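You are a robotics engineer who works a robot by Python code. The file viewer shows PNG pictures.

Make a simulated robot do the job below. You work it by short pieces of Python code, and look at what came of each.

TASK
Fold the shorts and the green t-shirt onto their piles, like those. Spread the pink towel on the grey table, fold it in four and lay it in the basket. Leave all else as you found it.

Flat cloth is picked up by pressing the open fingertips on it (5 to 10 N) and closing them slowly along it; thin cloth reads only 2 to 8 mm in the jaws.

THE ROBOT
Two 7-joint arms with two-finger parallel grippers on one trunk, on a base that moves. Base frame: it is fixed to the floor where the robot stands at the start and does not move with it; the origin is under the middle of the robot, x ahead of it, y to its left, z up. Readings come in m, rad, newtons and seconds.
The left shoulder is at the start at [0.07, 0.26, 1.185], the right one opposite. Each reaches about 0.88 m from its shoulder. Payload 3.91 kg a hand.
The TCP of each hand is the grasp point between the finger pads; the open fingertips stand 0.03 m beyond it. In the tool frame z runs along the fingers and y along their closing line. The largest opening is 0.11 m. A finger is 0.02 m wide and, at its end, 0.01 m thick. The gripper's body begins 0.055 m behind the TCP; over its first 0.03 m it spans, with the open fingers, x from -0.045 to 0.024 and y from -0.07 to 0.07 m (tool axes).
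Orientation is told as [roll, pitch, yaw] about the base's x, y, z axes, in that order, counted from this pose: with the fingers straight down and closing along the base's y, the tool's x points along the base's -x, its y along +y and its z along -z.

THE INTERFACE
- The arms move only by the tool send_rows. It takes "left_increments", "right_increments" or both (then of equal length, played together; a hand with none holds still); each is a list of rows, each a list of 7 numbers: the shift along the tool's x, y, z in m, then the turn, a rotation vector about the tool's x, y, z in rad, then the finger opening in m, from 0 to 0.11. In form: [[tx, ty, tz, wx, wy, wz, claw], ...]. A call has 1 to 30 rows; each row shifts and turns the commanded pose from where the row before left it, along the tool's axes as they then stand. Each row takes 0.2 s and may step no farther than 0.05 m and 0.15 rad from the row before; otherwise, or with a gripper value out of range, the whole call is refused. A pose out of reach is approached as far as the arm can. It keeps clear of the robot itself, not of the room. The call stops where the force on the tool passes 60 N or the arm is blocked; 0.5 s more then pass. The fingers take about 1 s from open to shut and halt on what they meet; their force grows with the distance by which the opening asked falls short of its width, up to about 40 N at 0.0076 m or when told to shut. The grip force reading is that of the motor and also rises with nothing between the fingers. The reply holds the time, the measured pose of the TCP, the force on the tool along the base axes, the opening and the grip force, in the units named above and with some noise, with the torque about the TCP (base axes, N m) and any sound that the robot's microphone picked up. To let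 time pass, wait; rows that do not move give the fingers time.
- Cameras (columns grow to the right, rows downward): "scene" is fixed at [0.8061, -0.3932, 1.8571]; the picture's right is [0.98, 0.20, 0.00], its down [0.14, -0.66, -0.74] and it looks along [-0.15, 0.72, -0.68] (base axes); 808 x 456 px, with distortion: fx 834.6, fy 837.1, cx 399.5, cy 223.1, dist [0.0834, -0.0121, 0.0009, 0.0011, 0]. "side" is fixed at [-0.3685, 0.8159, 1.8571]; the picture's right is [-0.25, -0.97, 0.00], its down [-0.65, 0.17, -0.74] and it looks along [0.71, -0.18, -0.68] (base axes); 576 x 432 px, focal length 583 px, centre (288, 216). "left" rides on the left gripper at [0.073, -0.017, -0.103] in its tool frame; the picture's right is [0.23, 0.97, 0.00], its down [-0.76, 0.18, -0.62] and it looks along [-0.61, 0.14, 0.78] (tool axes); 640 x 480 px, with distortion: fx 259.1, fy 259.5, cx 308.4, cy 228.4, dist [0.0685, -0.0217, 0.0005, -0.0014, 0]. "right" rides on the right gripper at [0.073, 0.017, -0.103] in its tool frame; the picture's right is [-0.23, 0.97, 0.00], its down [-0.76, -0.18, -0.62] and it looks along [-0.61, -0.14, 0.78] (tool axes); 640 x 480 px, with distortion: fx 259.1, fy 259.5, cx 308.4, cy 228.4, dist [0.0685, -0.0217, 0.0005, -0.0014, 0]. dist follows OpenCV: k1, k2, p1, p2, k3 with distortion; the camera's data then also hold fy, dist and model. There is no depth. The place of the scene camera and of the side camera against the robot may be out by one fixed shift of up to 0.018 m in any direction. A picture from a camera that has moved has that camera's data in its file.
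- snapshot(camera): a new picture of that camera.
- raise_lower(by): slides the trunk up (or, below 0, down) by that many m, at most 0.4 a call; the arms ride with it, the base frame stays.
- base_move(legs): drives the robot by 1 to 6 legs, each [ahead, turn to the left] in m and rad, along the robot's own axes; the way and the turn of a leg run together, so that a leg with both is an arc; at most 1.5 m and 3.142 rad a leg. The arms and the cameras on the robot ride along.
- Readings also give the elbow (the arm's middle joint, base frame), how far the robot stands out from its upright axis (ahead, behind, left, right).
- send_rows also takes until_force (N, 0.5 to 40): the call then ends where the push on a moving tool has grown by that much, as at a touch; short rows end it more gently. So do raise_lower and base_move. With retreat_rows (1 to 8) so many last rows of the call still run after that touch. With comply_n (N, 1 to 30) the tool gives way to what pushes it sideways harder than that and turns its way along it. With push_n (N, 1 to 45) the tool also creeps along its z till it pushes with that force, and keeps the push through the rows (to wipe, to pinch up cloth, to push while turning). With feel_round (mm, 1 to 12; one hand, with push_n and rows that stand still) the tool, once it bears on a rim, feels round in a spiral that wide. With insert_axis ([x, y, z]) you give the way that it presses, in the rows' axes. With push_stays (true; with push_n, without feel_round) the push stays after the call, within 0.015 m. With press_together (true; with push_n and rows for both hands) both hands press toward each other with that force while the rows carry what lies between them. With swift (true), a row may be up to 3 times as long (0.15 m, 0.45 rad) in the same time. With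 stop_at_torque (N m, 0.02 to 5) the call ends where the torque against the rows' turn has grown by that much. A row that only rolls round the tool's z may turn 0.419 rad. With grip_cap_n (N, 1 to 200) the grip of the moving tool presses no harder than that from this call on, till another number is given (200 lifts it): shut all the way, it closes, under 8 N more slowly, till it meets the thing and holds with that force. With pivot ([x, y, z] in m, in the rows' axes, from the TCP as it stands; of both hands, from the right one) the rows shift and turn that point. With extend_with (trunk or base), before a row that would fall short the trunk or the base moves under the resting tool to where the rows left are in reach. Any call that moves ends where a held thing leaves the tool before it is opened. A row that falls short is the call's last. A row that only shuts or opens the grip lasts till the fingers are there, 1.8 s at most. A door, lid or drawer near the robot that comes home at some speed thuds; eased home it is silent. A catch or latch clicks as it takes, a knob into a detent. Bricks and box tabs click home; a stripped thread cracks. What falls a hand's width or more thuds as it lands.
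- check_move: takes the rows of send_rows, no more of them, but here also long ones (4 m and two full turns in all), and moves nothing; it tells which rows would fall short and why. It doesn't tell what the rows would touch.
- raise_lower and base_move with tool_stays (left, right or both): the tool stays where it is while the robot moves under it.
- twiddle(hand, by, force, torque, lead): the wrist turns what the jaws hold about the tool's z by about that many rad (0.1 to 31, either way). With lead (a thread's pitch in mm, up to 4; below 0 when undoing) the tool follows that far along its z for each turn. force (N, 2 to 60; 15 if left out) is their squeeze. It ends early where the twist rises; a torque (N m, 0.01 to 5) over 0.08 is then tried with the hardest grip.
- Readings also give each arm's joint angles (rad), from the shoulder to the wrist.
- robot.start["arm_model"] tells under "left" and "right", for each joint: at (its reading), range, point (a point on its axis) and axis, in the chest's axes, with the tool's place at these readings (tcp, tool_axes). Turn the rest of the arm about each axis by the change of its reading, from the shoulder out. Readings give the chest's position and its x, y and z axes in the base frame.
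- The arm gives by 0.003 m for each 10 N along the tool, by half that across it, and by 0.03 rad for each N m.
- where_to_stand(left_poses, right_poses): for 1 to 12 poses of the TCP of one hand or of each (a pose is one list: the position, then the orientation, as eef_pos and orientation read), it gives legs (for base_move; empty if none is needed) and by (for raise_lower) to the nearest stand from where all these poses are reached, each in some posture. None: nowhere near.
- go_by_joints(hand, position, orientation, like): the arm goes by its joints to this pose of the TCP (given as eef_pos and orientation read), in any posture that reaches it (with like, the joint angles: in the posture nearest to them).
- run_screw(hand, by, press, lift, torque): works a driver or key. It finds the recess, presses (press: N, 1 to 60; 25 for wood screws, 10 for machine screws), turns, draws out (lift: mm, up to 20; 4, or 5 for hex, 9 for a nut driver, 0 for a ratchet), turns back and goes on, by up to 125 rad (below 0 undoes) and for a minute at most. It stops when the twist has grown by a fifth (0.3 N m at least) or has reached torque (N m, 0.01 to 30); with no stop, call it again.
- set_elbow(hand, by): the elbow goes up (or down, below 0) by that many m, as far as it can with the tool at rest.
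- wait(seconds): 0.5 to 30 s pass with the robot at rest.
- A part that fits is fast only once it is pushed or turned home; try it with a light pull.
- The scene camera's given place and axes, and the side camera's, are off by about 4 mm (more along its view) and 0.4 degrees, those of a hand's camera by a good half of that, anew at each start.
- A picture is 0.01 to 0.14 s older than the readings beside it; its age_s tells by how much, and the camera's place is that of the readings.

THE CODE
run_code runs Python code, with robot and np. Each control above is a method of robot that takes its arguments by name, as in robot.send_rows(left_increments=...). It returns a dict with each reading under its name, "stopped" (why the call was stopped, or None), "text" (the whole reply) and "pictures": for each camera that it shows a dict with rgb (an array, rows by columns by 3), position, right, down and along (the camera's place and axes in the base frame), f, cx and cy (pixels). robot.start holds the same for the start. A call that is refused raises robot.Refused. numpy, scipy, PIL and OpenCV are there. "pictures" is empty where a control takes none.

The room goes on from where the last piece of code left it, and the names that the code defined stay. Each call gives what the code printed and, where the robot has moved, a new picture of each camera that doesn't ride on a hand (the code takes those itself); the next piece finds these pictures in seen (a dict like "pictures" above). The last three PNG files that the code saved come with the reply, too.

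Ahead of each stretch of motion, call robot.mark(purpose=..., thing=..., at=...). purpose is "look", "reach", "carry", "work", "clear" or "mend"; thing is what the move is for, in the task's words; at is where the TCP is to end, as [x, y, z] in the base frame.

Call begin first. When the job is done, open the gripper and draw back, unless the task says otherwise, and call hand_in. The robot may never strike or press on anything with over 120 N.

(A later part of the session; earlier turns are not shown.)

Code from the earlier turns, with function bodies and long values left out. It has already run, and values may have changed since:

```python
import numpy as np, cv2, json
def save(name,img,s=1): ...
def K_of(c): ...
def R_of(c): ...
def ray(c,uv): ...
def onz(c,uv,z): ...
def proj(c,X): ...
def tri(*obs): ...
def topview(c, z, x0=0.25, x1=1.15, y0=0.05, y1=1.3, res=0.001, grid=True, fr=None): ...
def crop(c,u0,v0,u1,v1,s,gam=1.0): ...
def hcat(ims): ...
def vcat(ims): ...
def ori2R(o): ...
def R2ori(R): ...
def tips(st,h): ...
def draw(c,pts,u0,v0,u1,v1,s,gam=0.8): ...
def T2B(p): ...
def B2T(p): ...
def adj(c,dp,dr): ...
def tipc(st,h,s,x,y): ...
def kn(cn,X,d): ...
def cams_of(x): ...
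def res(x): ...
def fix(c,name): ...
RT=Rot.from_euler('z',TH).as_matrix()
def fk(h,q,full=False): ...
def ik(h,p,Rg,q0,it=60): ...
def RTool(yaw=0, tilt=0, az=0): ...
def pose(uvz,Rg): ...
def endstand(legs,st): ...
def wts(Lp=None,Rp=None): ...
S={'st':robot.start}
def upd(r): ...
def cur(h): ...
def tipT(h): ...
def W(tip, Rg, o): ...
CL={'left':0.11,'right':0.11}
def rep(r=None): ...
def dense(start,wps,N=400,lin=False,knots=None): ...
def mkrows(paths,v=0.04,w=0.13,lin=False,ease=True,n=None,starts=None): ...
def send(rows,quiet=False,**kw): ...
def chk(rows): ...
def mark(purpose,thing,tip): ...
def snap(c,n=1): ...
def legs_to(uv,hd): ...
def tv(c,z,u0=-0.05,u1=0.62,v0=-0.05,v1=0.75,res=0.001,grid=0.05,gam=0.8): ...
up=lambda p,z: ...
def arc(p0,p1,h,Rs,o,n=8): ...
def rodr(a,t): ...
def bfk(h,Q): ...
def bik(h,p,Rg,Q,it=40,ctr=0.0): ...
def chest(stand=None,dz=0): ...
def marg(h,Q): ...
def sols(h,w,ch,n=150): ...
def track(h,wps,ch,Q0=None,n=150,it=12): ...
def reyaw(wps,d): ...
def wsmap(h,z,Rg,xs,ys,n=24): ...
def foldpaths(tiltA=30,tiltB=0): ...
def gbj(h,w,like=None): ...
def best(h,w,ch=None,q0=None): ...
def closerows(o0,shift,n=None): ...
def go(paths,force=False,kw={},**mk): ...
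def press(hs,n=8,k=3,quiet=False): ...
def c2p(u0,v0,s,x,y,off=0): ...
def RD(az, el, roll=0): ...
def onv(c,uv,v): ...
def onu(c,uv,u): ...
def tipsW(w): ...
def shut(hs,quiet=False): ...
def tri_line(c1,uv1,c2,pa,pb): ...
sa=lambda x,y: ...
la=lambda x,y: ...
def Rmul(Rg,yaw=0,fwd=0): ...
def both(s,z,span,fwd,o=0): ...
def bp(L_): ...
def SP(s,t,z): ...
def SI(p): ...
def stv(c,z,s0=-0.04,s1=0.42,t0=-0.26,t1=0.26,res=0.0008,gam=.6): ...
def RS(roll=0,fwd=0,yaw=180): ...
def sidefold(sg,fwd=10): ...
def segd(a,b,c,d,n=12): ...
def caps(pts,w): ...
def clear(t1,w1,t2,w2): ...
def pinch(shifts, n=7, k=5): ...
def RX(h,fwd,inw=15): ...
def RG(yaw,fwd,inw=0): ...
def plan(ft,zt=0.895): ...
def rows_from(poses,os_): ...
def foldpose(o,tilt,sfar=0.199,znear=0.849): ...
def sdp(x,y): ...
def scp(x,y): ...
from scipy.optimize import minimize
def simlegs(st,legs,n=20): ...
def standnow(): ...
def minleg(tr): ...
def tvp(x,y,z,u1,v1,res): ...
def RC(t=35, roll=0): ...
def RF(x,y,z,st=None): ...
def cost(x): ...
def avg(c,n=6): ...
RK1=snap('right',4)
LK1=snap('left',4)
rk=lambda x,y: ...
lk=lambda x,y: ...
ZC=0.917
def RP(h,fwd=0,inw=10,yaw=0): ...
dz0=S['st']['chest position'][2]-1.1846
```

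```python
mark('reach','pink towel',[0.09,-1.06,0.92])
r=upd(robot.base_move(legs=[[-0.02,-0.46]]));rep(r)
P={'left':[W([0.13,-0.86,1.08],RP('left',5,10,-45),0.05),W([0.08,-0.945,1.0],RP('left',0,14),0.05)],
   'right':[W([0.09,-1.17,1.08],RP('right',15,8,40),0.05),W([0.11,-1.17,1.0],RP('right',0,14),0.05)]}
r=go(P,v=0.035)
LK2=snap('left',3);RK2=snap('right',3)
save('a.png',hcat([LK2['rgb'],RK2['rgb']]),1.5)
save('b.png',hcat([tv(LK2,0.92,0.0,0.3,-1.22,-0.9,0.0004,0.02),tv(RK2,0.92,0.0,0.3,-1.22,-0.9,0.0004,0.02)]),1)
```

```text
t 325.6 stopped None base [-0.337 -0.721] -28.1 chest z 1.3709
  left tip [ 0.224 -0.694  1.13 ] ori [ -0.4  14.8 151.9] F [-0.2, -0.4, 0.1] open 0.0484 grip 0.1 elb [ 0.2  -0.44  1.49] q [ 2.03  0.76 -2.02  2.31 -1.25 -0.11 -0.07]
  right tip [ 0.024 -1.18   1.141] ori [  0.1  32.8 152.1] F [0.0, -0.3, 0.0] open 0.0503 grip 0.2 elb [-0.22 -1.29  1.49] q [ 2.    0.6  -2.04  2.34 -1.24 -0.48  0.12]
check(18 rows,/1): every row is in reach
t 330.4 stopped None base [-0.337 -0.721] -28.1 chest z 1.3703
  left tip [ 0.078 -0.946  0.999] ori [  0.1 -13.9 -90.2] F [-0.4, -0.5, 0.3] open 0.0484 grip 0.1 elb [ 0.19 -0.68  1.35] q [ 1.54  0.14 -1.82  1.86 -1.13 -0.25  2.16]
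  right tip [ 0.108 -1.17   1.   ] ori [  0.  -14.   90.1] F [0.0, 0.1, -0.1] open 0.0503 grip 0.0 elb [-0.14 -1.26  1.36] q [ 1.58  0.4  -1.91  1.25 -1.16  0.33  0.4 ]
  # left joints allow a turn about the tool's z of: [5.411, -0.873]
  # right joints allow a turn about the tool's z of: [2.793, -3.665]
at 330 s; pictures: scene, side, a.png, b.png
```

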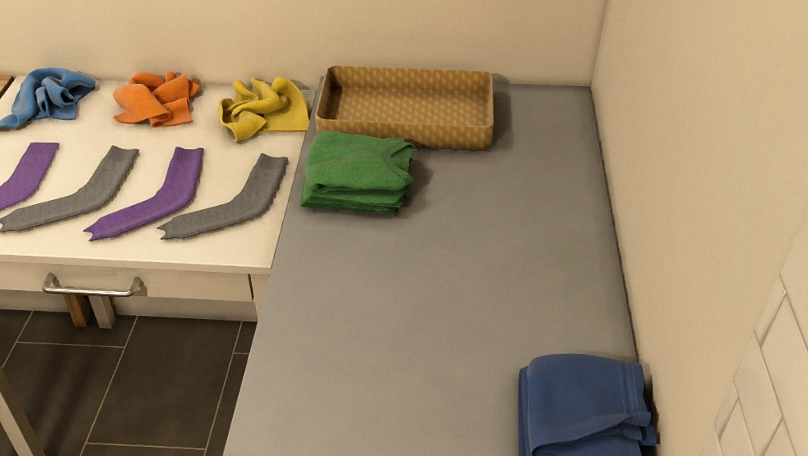

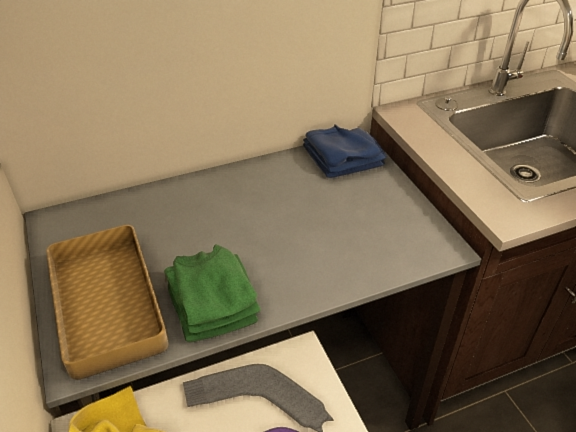

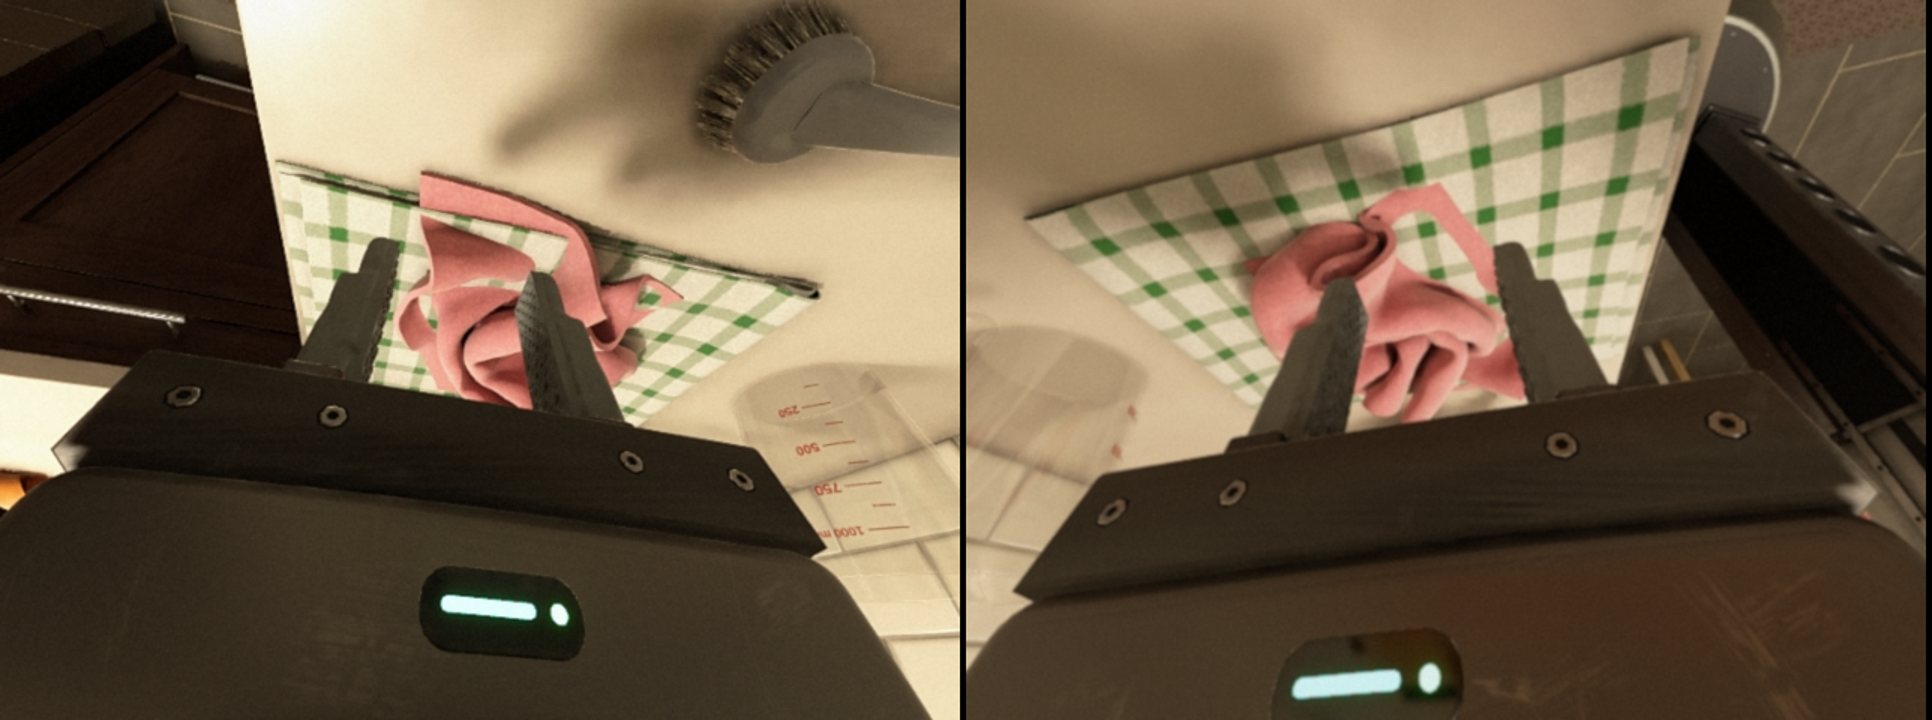

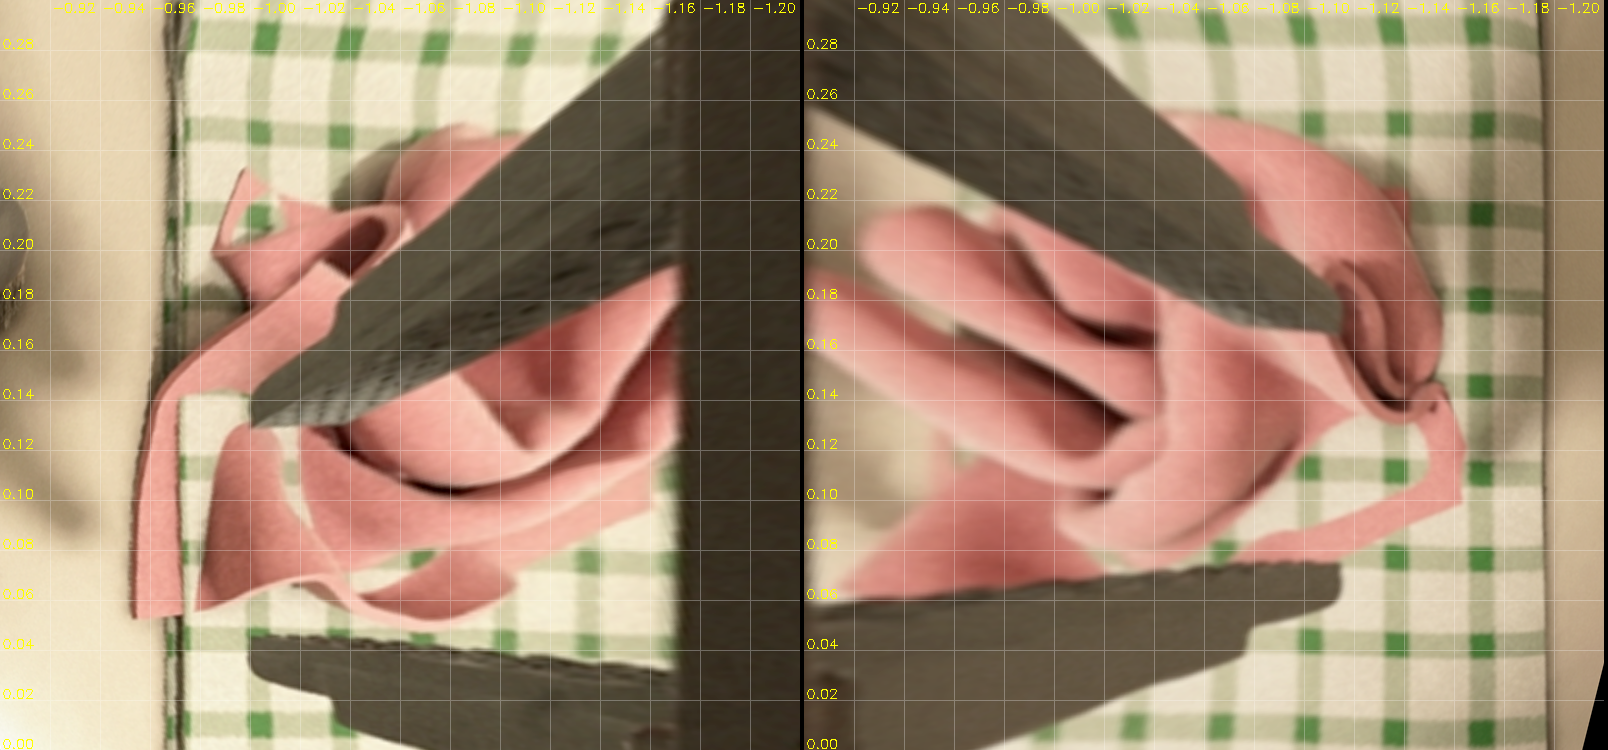

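```python
YR=20;nR=np.array([np.cos(np.radians(YR)),np.sin(np.radians(YR)),0])
eL=np.array([0.0505,-0.969,0]);eR=np.array([0.0925,-1.147,0])-0.004*nR   # inner face of the near finger
oL,oR=0.044,0.038
cL=eL+[oL/2,0,0];cR=eR+oR/2*nR
print(cL,cR)
P={'left':[W(cL+[0,0.004,0.965],RP('left',2,7),oL),W(cL+[0,0,0.927],RP('left',2.2,4),oL)],
   'right':[W(cR+[0,-0.004,0.965],RP('right',2,7,YR),oR),W(cR+[0,0,0.927],RP('right',2.4,4,YR),oR)]}
r=go(P,v=0.02)
T0={h:(np.array(r[h+'_ft_torque']),np.array(r[h+'_ft_force'])) for h in P}
r=send({h:[[0,0,0.002,0,0,0,CL[h]]]*2+[[0,0,0,0,0,0,CL[h]]]*4 for h in P},push_n=6)
for h in P: print(h,RT.T@(np.array(r[h+'_ft_torque'])-T0[h][0]),RT.T@(np.array(r[h+'_ft_force'])-T0[h][1]))
L=snap('left');Rr=snap('right')
save('a.png',hcat([crop(L,180,80,480,290,3,0.8),crop(Rr,160,80,460,290,3,0.8)]),1)
```

```text
[ 0.073 -0.969  0.   ] [ 0.107 -1.142  0.   ]
check(6 rows,/1): every row is in reach
t 332.3 stopped None base [-0.337 -0.721] -28.1 chest z 1.3702
  left tip [ 0.072 -0.969  0.927] ori [  2.2  -4.1 -90.1] F [-0.3, -0.6, 0.4] open 0.0445 grip 0.1 elb [ 0.15 -0.75  1.31] q [ 1.45 -0.08 -1.94  1.52 -1.17 -0.18  2.08]
  right tip [ 0.106 -1.142  0.927] ori [ -2.7  -4.3 110.2] F [0.2, -0.1, 0.8] open 0.0374 grip 0.1 elb [-0.11 -1.23  1.33] q [ 1.51  0.3  -2.01  1.32 -1.04  0.1   0.2 ]
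  # left joints allow a turn about the tool's z of: [5.411, -1.047]
  # right joints allow a turn about the tool's z of: [3.142, -3.491]
t 333.9 stopped None base [-0.337 -0.721] -28.1 chest z 1.3703
  left tip [ 0.072 -0.97   0.918] ori [  2.4  -4.2 -90.1] F [-1.0, -0.1, 5.3] open 0.0445 grip 0.1 elb [ 0.14 -0.75  1.3 ] q [ 1.43 -0.08 -1.95  1.5  -1.15 -0.2   2.06]
  right tip [ 0.107 -1.141  0.922] ori [ -2.9  -4.1 110.1] F [-0.5, -1.5, 5.0] open 0.0371 grip 0.1 elb [-0.11 -1.23  1.33] q [ 1.49  0.3  -2.01  1.3  -1.03  0.1   0.2 ]
  # left joints allow a turn about the tool's z of: [5.236, -1.047]
  # right joints allow a turn about the tool's z of: [3.142, -3.491]
left [ 0.011 -0.143  0.01 ] [-0.626  0.59   4.9  ]
right [ 0.043 -0.127 -0.02 ] [-0.884 -1.292  4.2  ]
at 334 s; pictures: scene, side, a.png
```

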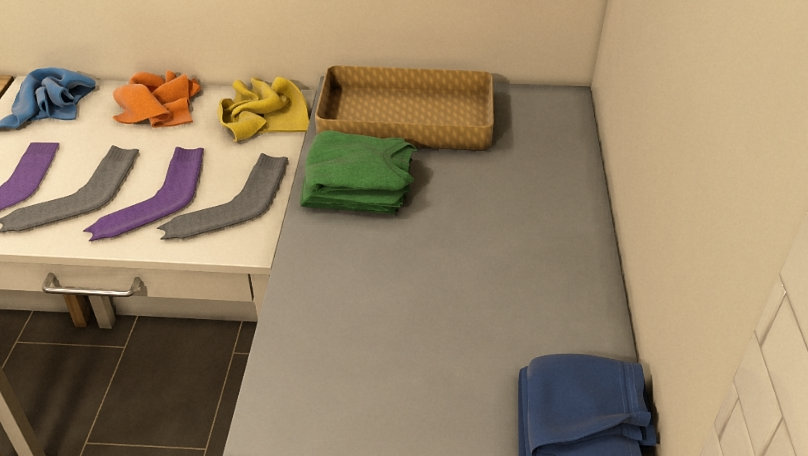

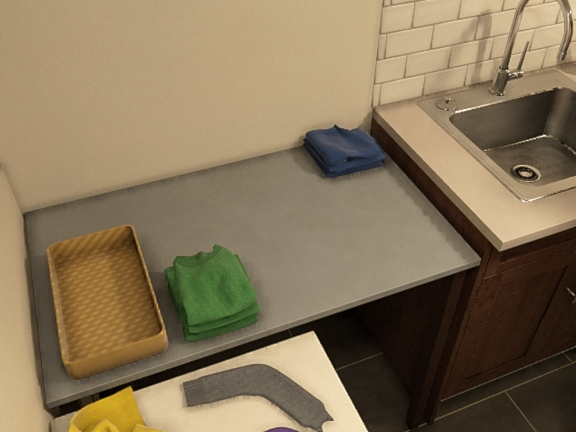

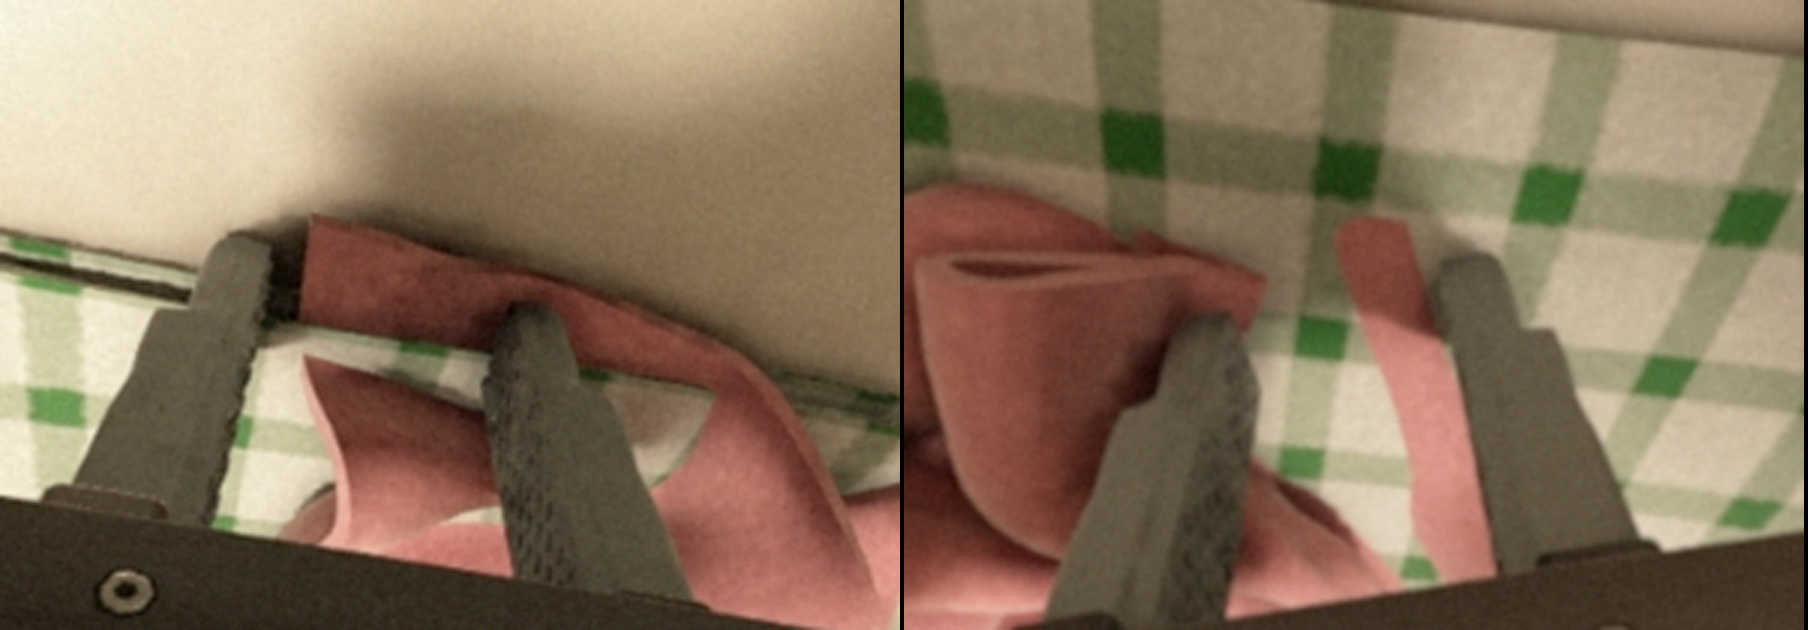

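```python
def sweeppose(h,e,n,yaw,o,fwd,zfar,inw=4):
    # near finger's inner face at e, far fingertip at height zfar
    a=np.radians(fwd);c=e+n*o/2*np.cos(a);c=c+[0,0,zfar-(o/2+0.005)*np.sin(a)]
    return W(c,RP(h,fwd,inw,yaw),o)[:2]
G={'left':(eL,np.array([1.,0,0]),0,0.919),'right':(eR,nR,YR,0.923)}
def srows(h,seq):
    e,n,yaw,zf=G[h];ps=[sweeppose(h,e,n,yaw,o,f,zf) for o,f in seq];return rows_from(ps,[x[0] for x in seq[1:]])
rows={'left':srows('left',[(oL,2.3),(oL,3.1),(oL,3.8),(oL,3.8),(oL,3.8)]),'right':srows('right',[(oR,2.7),(oR,5.5),(oR,8),(oR,8),(oR,8)])}
r=send(rows,push_n=7)
for h in P: print(h,RT.T@(np.array(r[h+'_ft_torque'])-T0[h][0]),RT.T@(np.array(r[h+'_ft_force'])-T0[h][1]))
L=snap('left');Rr=snap('right')
save('a.png',hcat([crop(L,180,80,480,290,3,0.8),crop(Rr,160,80,460,290,3,0.8)]),1)
```

```text
t 335.2 stopped None base [-0.337 -0.721] -28.1 chest z 1.3703
  left tip [ 0.072 -0.97   0.918] ori [  3.5  -4.1 -90.3] F [-0.6, 1.1, 6.7] open 0.0445 grip 0.0 elb [ 0.14 -0.75  1.3 ] q [ 1.43 -0.09 -1.95  1.5  -1.16 -0.21  2.08]
  right tip [ 0.107 -1.141  0.92 ] ori [ -8.2  -3.8 110.4] F [-0.5, -1.6, 6.1] open 0.0374 grip 0.8 elb [-0.13 -1.25  1.32] q [ 1.48  0.38 -1.99  1.4  -0.95  0.02  0.2 ]
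  # left joints allow a turn about the tool's z of: [5.411, -1.047]
  # right joints allow a turn about the tool's z of: [3.142, -3.491]
left [ 0.052  0.084 -0.03 ] [-0.067  1.725  6.3  ]
right [ 0.063 -0.13  -0.01 ] [-0.897 -1.391  5.3  ]
at 335 s; pictures: scene, side, a.png
```

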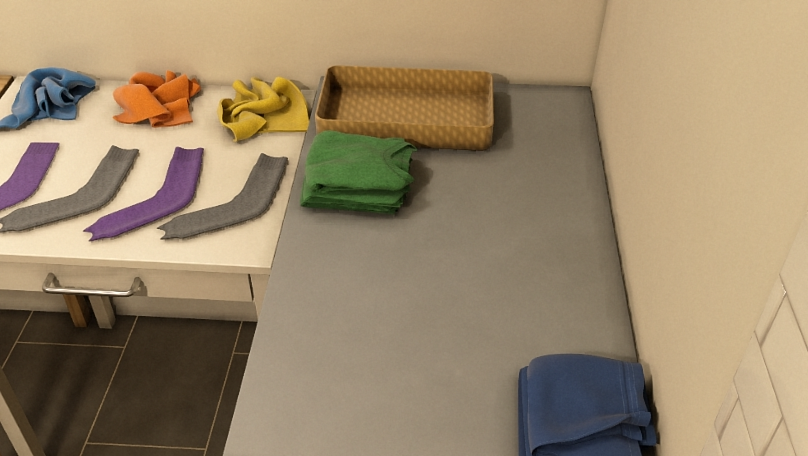

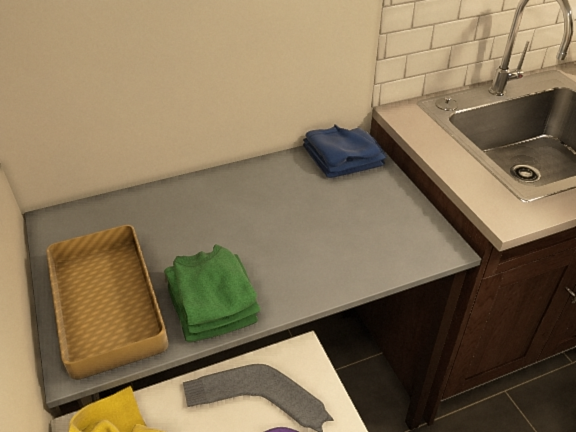

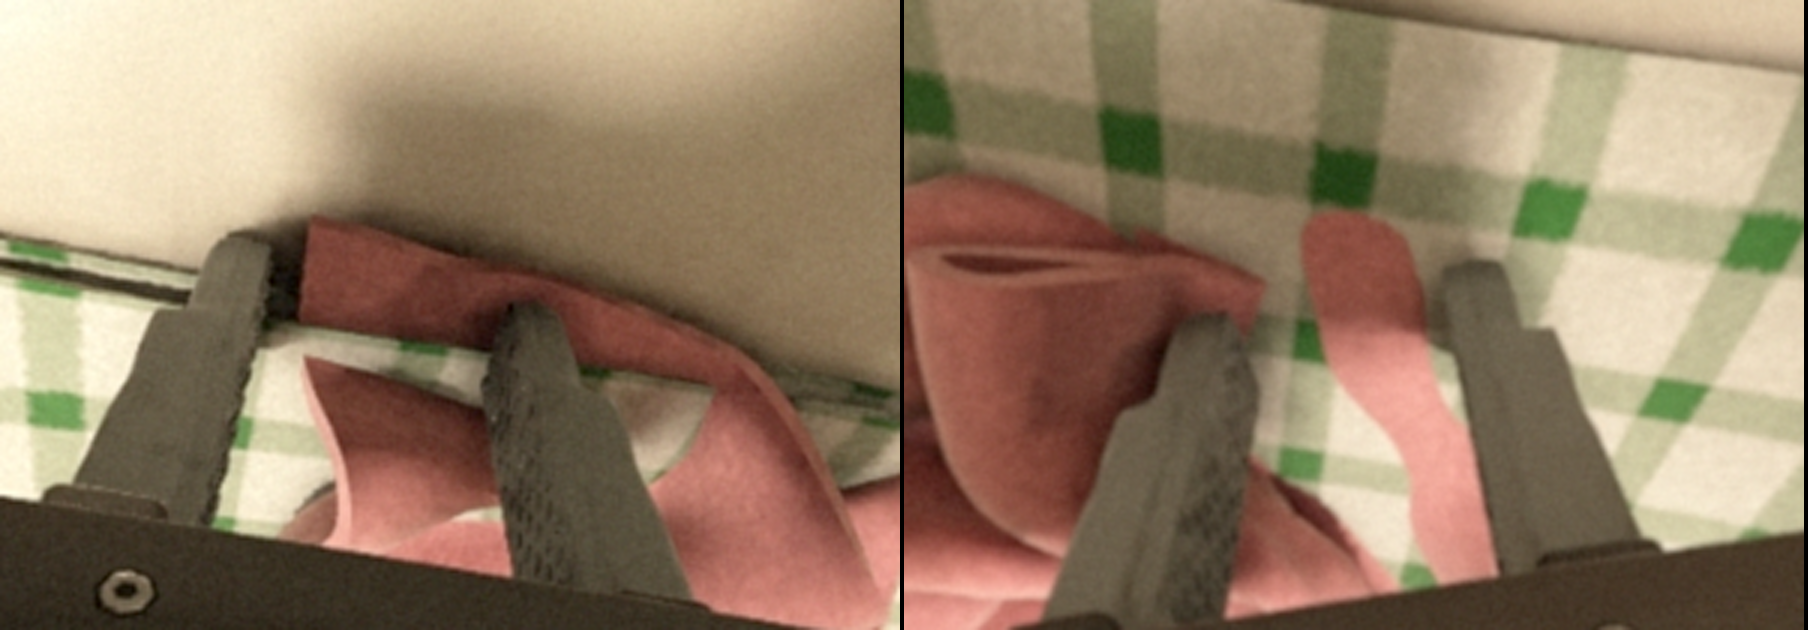

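```python
rows={'left':srows('left',[(oL,3.6),(oL,2.7),(0.037,3.0),(0.030,3.5),(0.023,4.2),(0.016,5.2),(0.010,6),(0.005,6)]),
      'right':srows('right',[(oR,8.1),(oR,7.6),(0.032,8.2),(0.026,9.4),(0.020,11),(0.015,12),(0.010,12.5),(0.006,12.5)])}
for h in rows: rows[h][-1][6]=0.0;rows[h]+=[[0,0,0,0,0,0,0.0]]*3
r=send(rows,push_n=7)
L=snap('left');Rr=snap('right')
save('a.png',hcat([crop(L,180,80,480,290,3,0.8),crop(Rr,160,80,460,290,3,0.8)]),1)
```

```text
t 337.4 stopped None base [-0.337 -0.721] -28.1 chest z 1.3702
  left tip [ 0.054 -0.97   0.918] ori [  6.6  -4.4 -90. ] F [0.9, 0.5, 6.7] open 0.0055 grip 18.1 elb [ 0.13 -0.76  1.3 ] q [ 1.43 -0.14 -1.96  1.55 -1.21 -0.28  2.18]
  right tip [ 0.093 -1.146  0.919] ori [-12.9  -3.5 110.8] F [1.9, 0.9, 7.5] open 0.0043 grip 40.2 elb [-0.16 -1.27  1.32] q [ 1.46  0.48 -1.97  1.52 -0.87 -0.07  0.18]
  # left joints allow a turn about the tool's z of: [5.411, -1.047]
  # right joints allow a turn about the tool's z of: [3.142, -3.316]
at 337 s; pictures: scene, side, a.png
```

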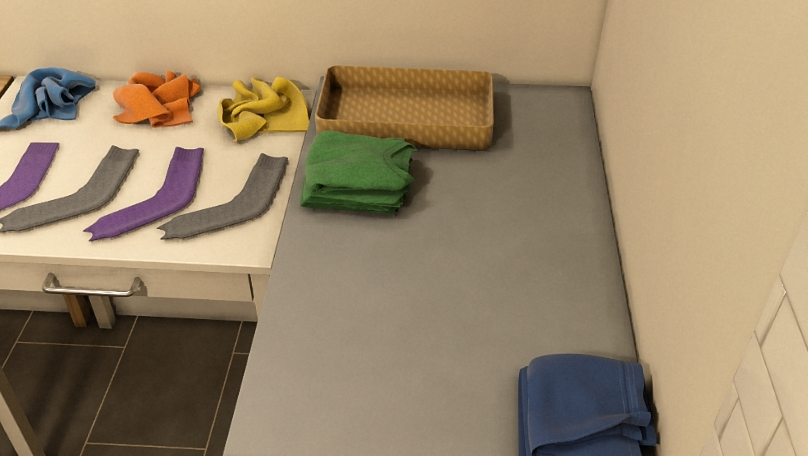

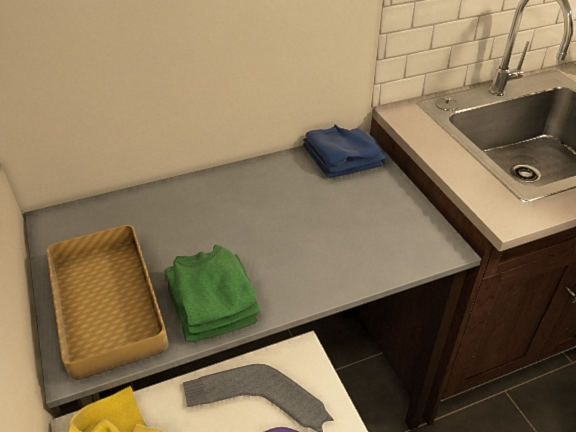

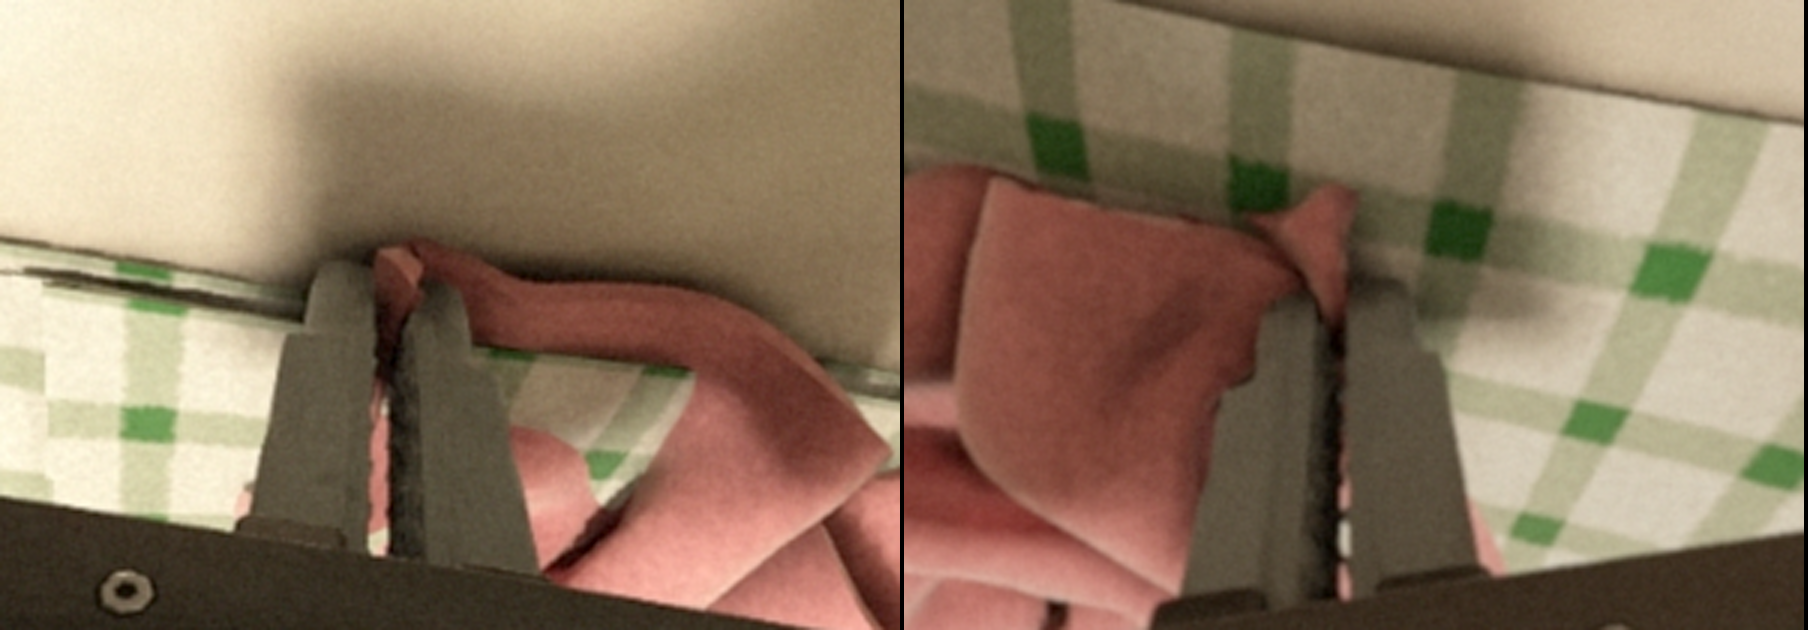

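```python
mark('carry','pink towel',[0.10,-1.05,1.25])
P={'left':[W([0.058,-0.968,0.95],RP('left',5,5),0),W([0.085,-0.955,1.03],RP('left',0,10,3),0),W([0.10,-0.945,1.12],RP('left',0,14,3),0)],
   'right':[W([0.095,-1.146,0.95],RP('right',10,5,YR),0),W([0.105,-1.15,1.03],RP('right',3,10,10),0),W([0.11,-1.155,1.12],RP('right',0,14,3),0)]}
r=go(P,v=0.025)
L=snap('left');Rr=snap('right')
save('a.png',hcat([L['rgb'],Rr['rgb']]),1.5)
```

```text
check(10 rows,/1): every row is in reach
t 340.3 stopped None base [-0.337 -0.721] -28.1 chest z 1.3709
  left tip [ 0.101 -0.946  1.117] ori [ -0.5 -13.7 -87.3] F [-0.3, -1.1, -0.1] open 0.0047 grip 39.9 elb [ 0.19 -0.66  1.44] q [ 1.78  0.18 -1.72  1.91 -1.21  0.    2.27]
  right tip [ 0.111 -1.156  1.117] ori [  0.9 -14.4  92.9] F [-0.2, 0.3, 0.3] open 0.0039 grip 39.5 elb [-0.14 -1.25  1.45] q [ 1.83  0.38 -1.95  1.34 -1.24  0.52  0.45]
  # left joints allow a turn about the tool's z of: [5.411, -0.698]
  # right joints allow a turn about the tool's z of: [2.618, -3.665]
at 341 s; pictures: scene, side, a.png
```

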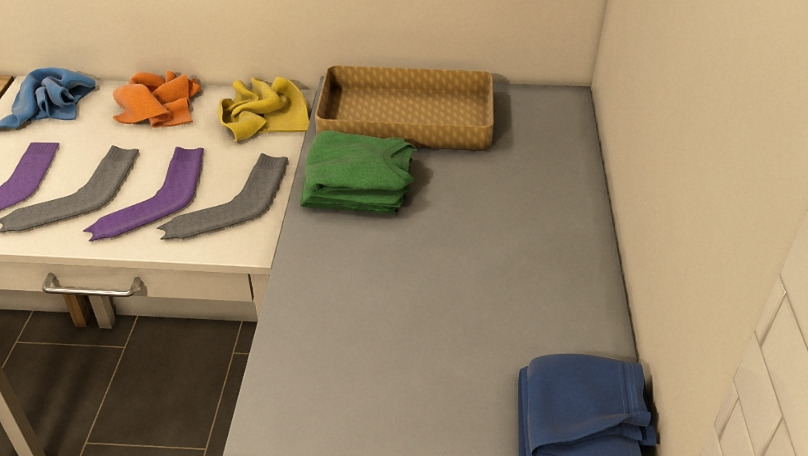

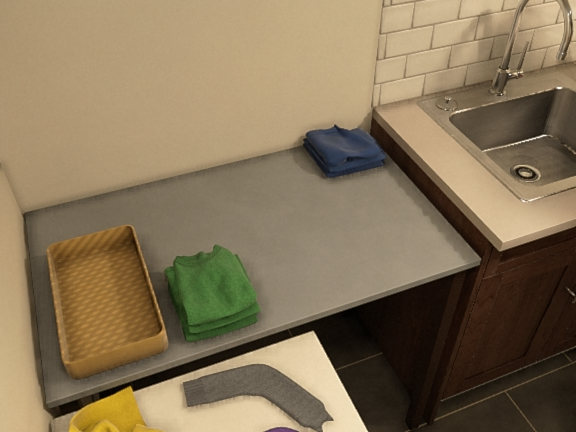

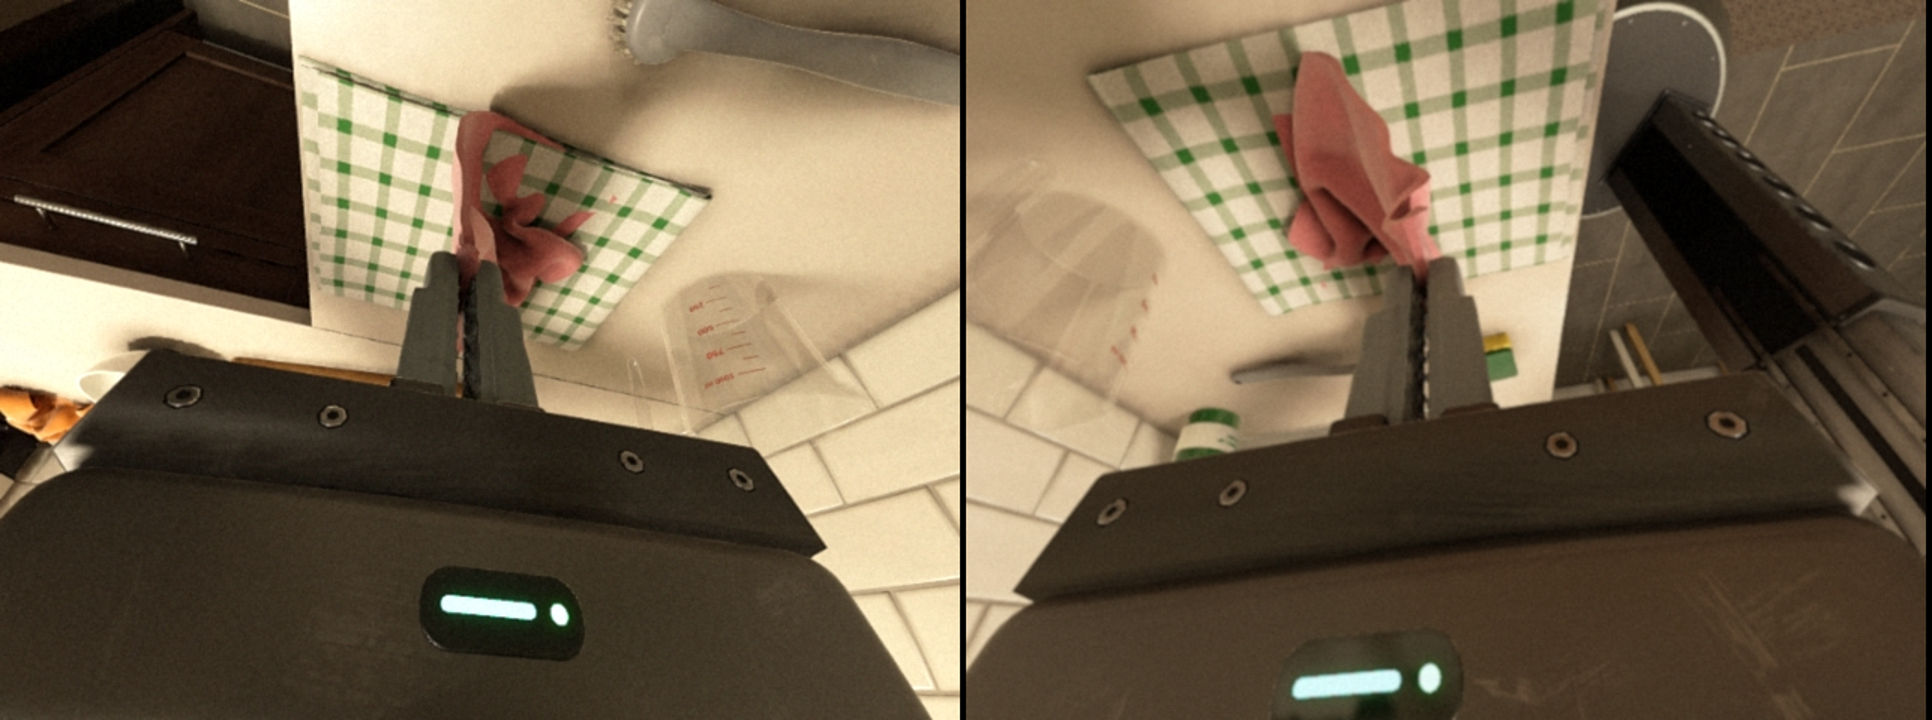

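```python
hd=standnow()[2]
P={'left':[W([0.115,-0.945,1.20],RP('left',2,16,-3),0),W([0.13,-0.93,1.28],RP('left',4,20,-12),0),W(RF(0.50,0.11,1.32),RP('left',5,22,hd),0)],
   'right':[W([0.105,-1.16,1.20],RP('right',2,16,-3),0),W([0.08,-1.145,1.28],RP('right',4,20,-12),0),W(RF(0.50,-0.11,1.32),RP('right',5,22,hd),0)]}
print(RF(0.5,0.11,1.32),RF(0.5,-0.11,1.32))
r=go(P,v=0.025)
L=snap('left');Rr=snap('right')
save('a.png',hcat([L['rgb'],Rr['rgb']]),1.5)
```

```text
[np.float64(0.15604169144437188), np.float64(-0.8593753406452032), 1.32] [np.float64(0.05247765939557512), np.float64(-1.0534745195867838), 1.32]
check(13 rows,/1): every row is in reach
t 343.6 stopped None base [-0.337 -0.721] -28.1 chest z 1.3714
  left tip [ 0.155 -0.859  1.32 ] ori [   5.2  -22.1 -119.8] F [-1.5, -3.2, 0.0] open 0.0043 grip 40.1 elb [ 0.18 -0.5   1.56] q [ 2.16  0.56 -1.63  1.94 -1.19  0.51  1.56]
  right tip [ 0.053 -1.052  1.32 ] ori [ -5.6 -21.7  63.7] F [1.2, 2.3, 0.0] open 0.0039 grip 39.8 elb [-0.23 -1.27  1.55] q [ 2.14  0.57 -1.59  1.95 -1.22  0.49  1.56]
  # left joints allow a turn about the tool's z of: [4.712, -1.396]
  # right joints allow a turn about the tool's z of: [1.396, -4.712]
at 344 s; pictures: scene, side, a.png
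```

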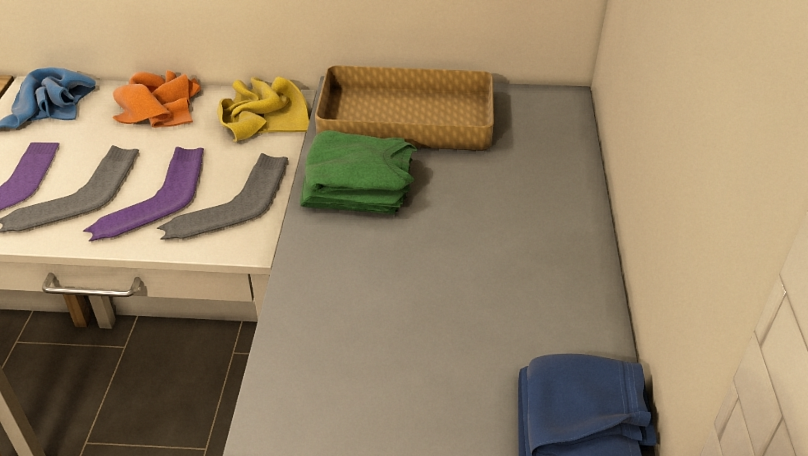

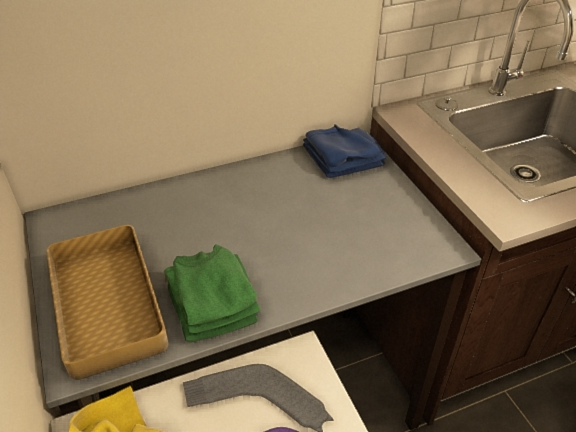

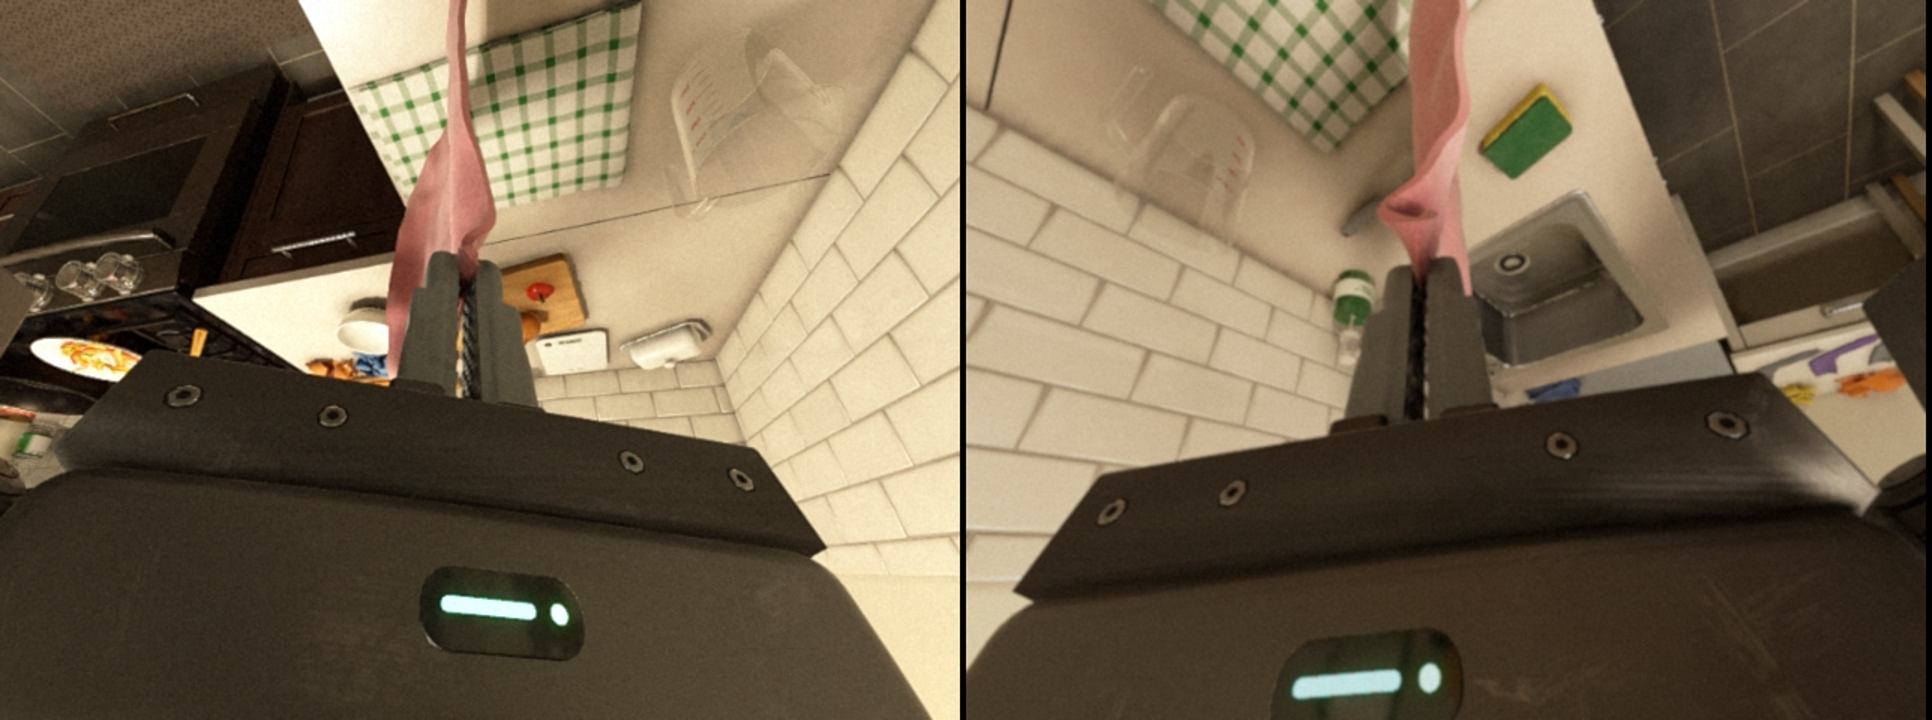

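```python
mark('carry','pink towel',[0.15,0.22,1.25])
print(S['st']['trunk travel left (down, up)'])
P={'left':[W(RF(0.49,0.106,1.385),RP('left',8,24,hd),0)],'right':[W(RF(0.49,-0.106,1.385),RP('right',8,24,hd),0)]}
r=go(P,v=0.03)
goal=np.array([-0.43,0.15,14])
def mk(x): return [[-0.28,0.0],[0.0,float(x[0])],[float(x[1]),0.0],[0.22,float(x[2])]]
def cost(x):
    e=simlegs(standnow(),mk(x))[-1]-goal;return 100*(e[0]**2+e[1]**2)+0.01*e[2]**2
o=minimize(cost,[2.0,0.6,-1.2],method='Nelder-Mead');lg=mk(o.x);tr=simlegs(standnow(),lg);print(lg,tr[::10],minleg(tr))
print(np.array([RF(0.49,0,0,s) for s in tr[::10]]))
```

```text
[-0.879, 0.061]
check(4 rows,/1): every row is in reach
t 346.1 stopped None base [-0.337 -0.721] -28.1 chest z 1.3713
  left tip [ 0.144 -0.858  1.384] ori [   8.6  -23.3 -121.3] F [-0.3, -1.4, -0.1] open 0.0043 grip 40.1 elb [ 0.16 -0.49  1.59] q [ 2.27  0.56 -1.56  1.91 -1.23  0.59  1.57]
  right tip [ 0.044 -1.045  1.384] ori [ -8.6 -23.5  65.7] F [0.1, 0.8, 0.1] open 0.0039 grip 40.7 elb [-0.25 -1.26  1.58] q [ 2.26  0.58 -1.55  1.91 -1.25  0.59  1.55]
  # left joints allow a turn about the tool's z of: [4.712, -1.396]
  # right joints allow a turn about the tool's z of: [1.396, -4.712]
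[[-0.28, 0.0], [0.0, 2.0192288663216837], [0.580692469251315, 0.0], [0.22, -1.2847113709788252]] [[ -0.337  -0.721 -28.083]
 [ -0.46   -0.655 -28.083]
 [ -0.584  -0.589 -28.083]
 [ -0.584  -0.589  29.764]
 [ -0.584  -0.589  87.611]
 [ -0.572  -0.299  87.611]
 [ -0.56   -0.009  87.611]
 [ -0.521   0.092  50.806]
 [ -0.43    0.15   14.002]] [0.483 0.377 0.421 0.902 0.459]
Traceback (most recent call last):
  File "code139", line 10, in <module>
    print(np.array([RF(0.49,0,0,s) for s in tr[::10]]))
                    ~~^^^^^^^^^^^^
  File "code127", line 2, in RF
    st=st or standnow();a=np.radians(st[2]);return [st[0]+x*np.cos(a)-y*np.sin(a),st[1]+x*np.sin(a)+y*np.cos(a),z]
       ^^^^^^^^^^^^^^^^
ValueError: The truth value of an array with more than one element is ambiguous. Use a.any() or a.all()
at 346 s; pictures: scene, side
```

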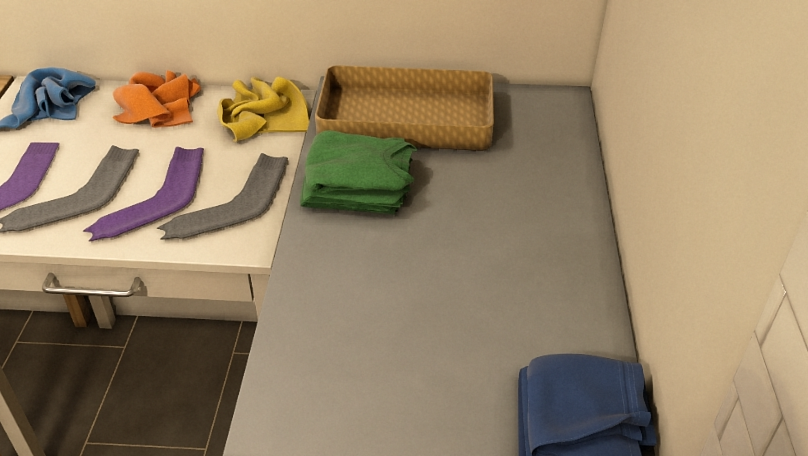

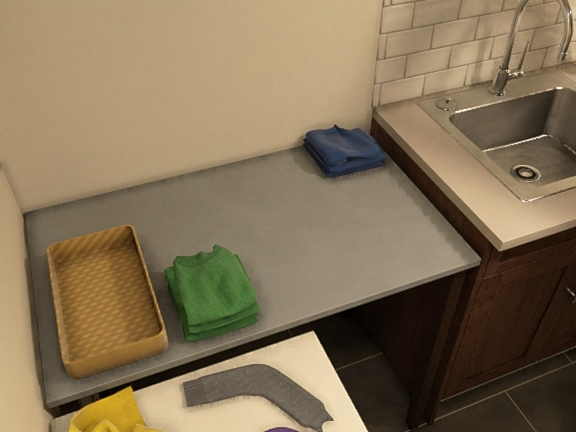

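```python
r=upd(robot.base_move(legs=lg));rep(r)
sc=snap('scene',3);sd=snap('side',3);L=snap('left');Rr=snap('right')
save('a.png',hcat([L['rgb'],Rr['rgb']]),1.5)
```

```text
t 362.7 stopped None base [-0.464  0.158] 15.6 chest z 1.3689
  left tip [-0.022  0.385  1.383] ori [  8.9 -23.4 -78.3] F [0.3, -1.2, -0.1] open 0.0043 grip 40.4 elb [-0.26  0.66  1.58] q [ 2.25  0.55 -1.59  1.85 -1.23  0.59  1.51]
  right tip [0.035 0.181 1.383] ori [ -8.7 -23.8 109. ] F [0.2, 0.2, -0.3] open 0.0039 grip 40.1 elb [-0.03 -0.17  1.58] q [ 2.24  0.56 -1.57  1.85 -1.25  0.59  1.5 ]
at 364 s; pictures: scene, side, a.png
```

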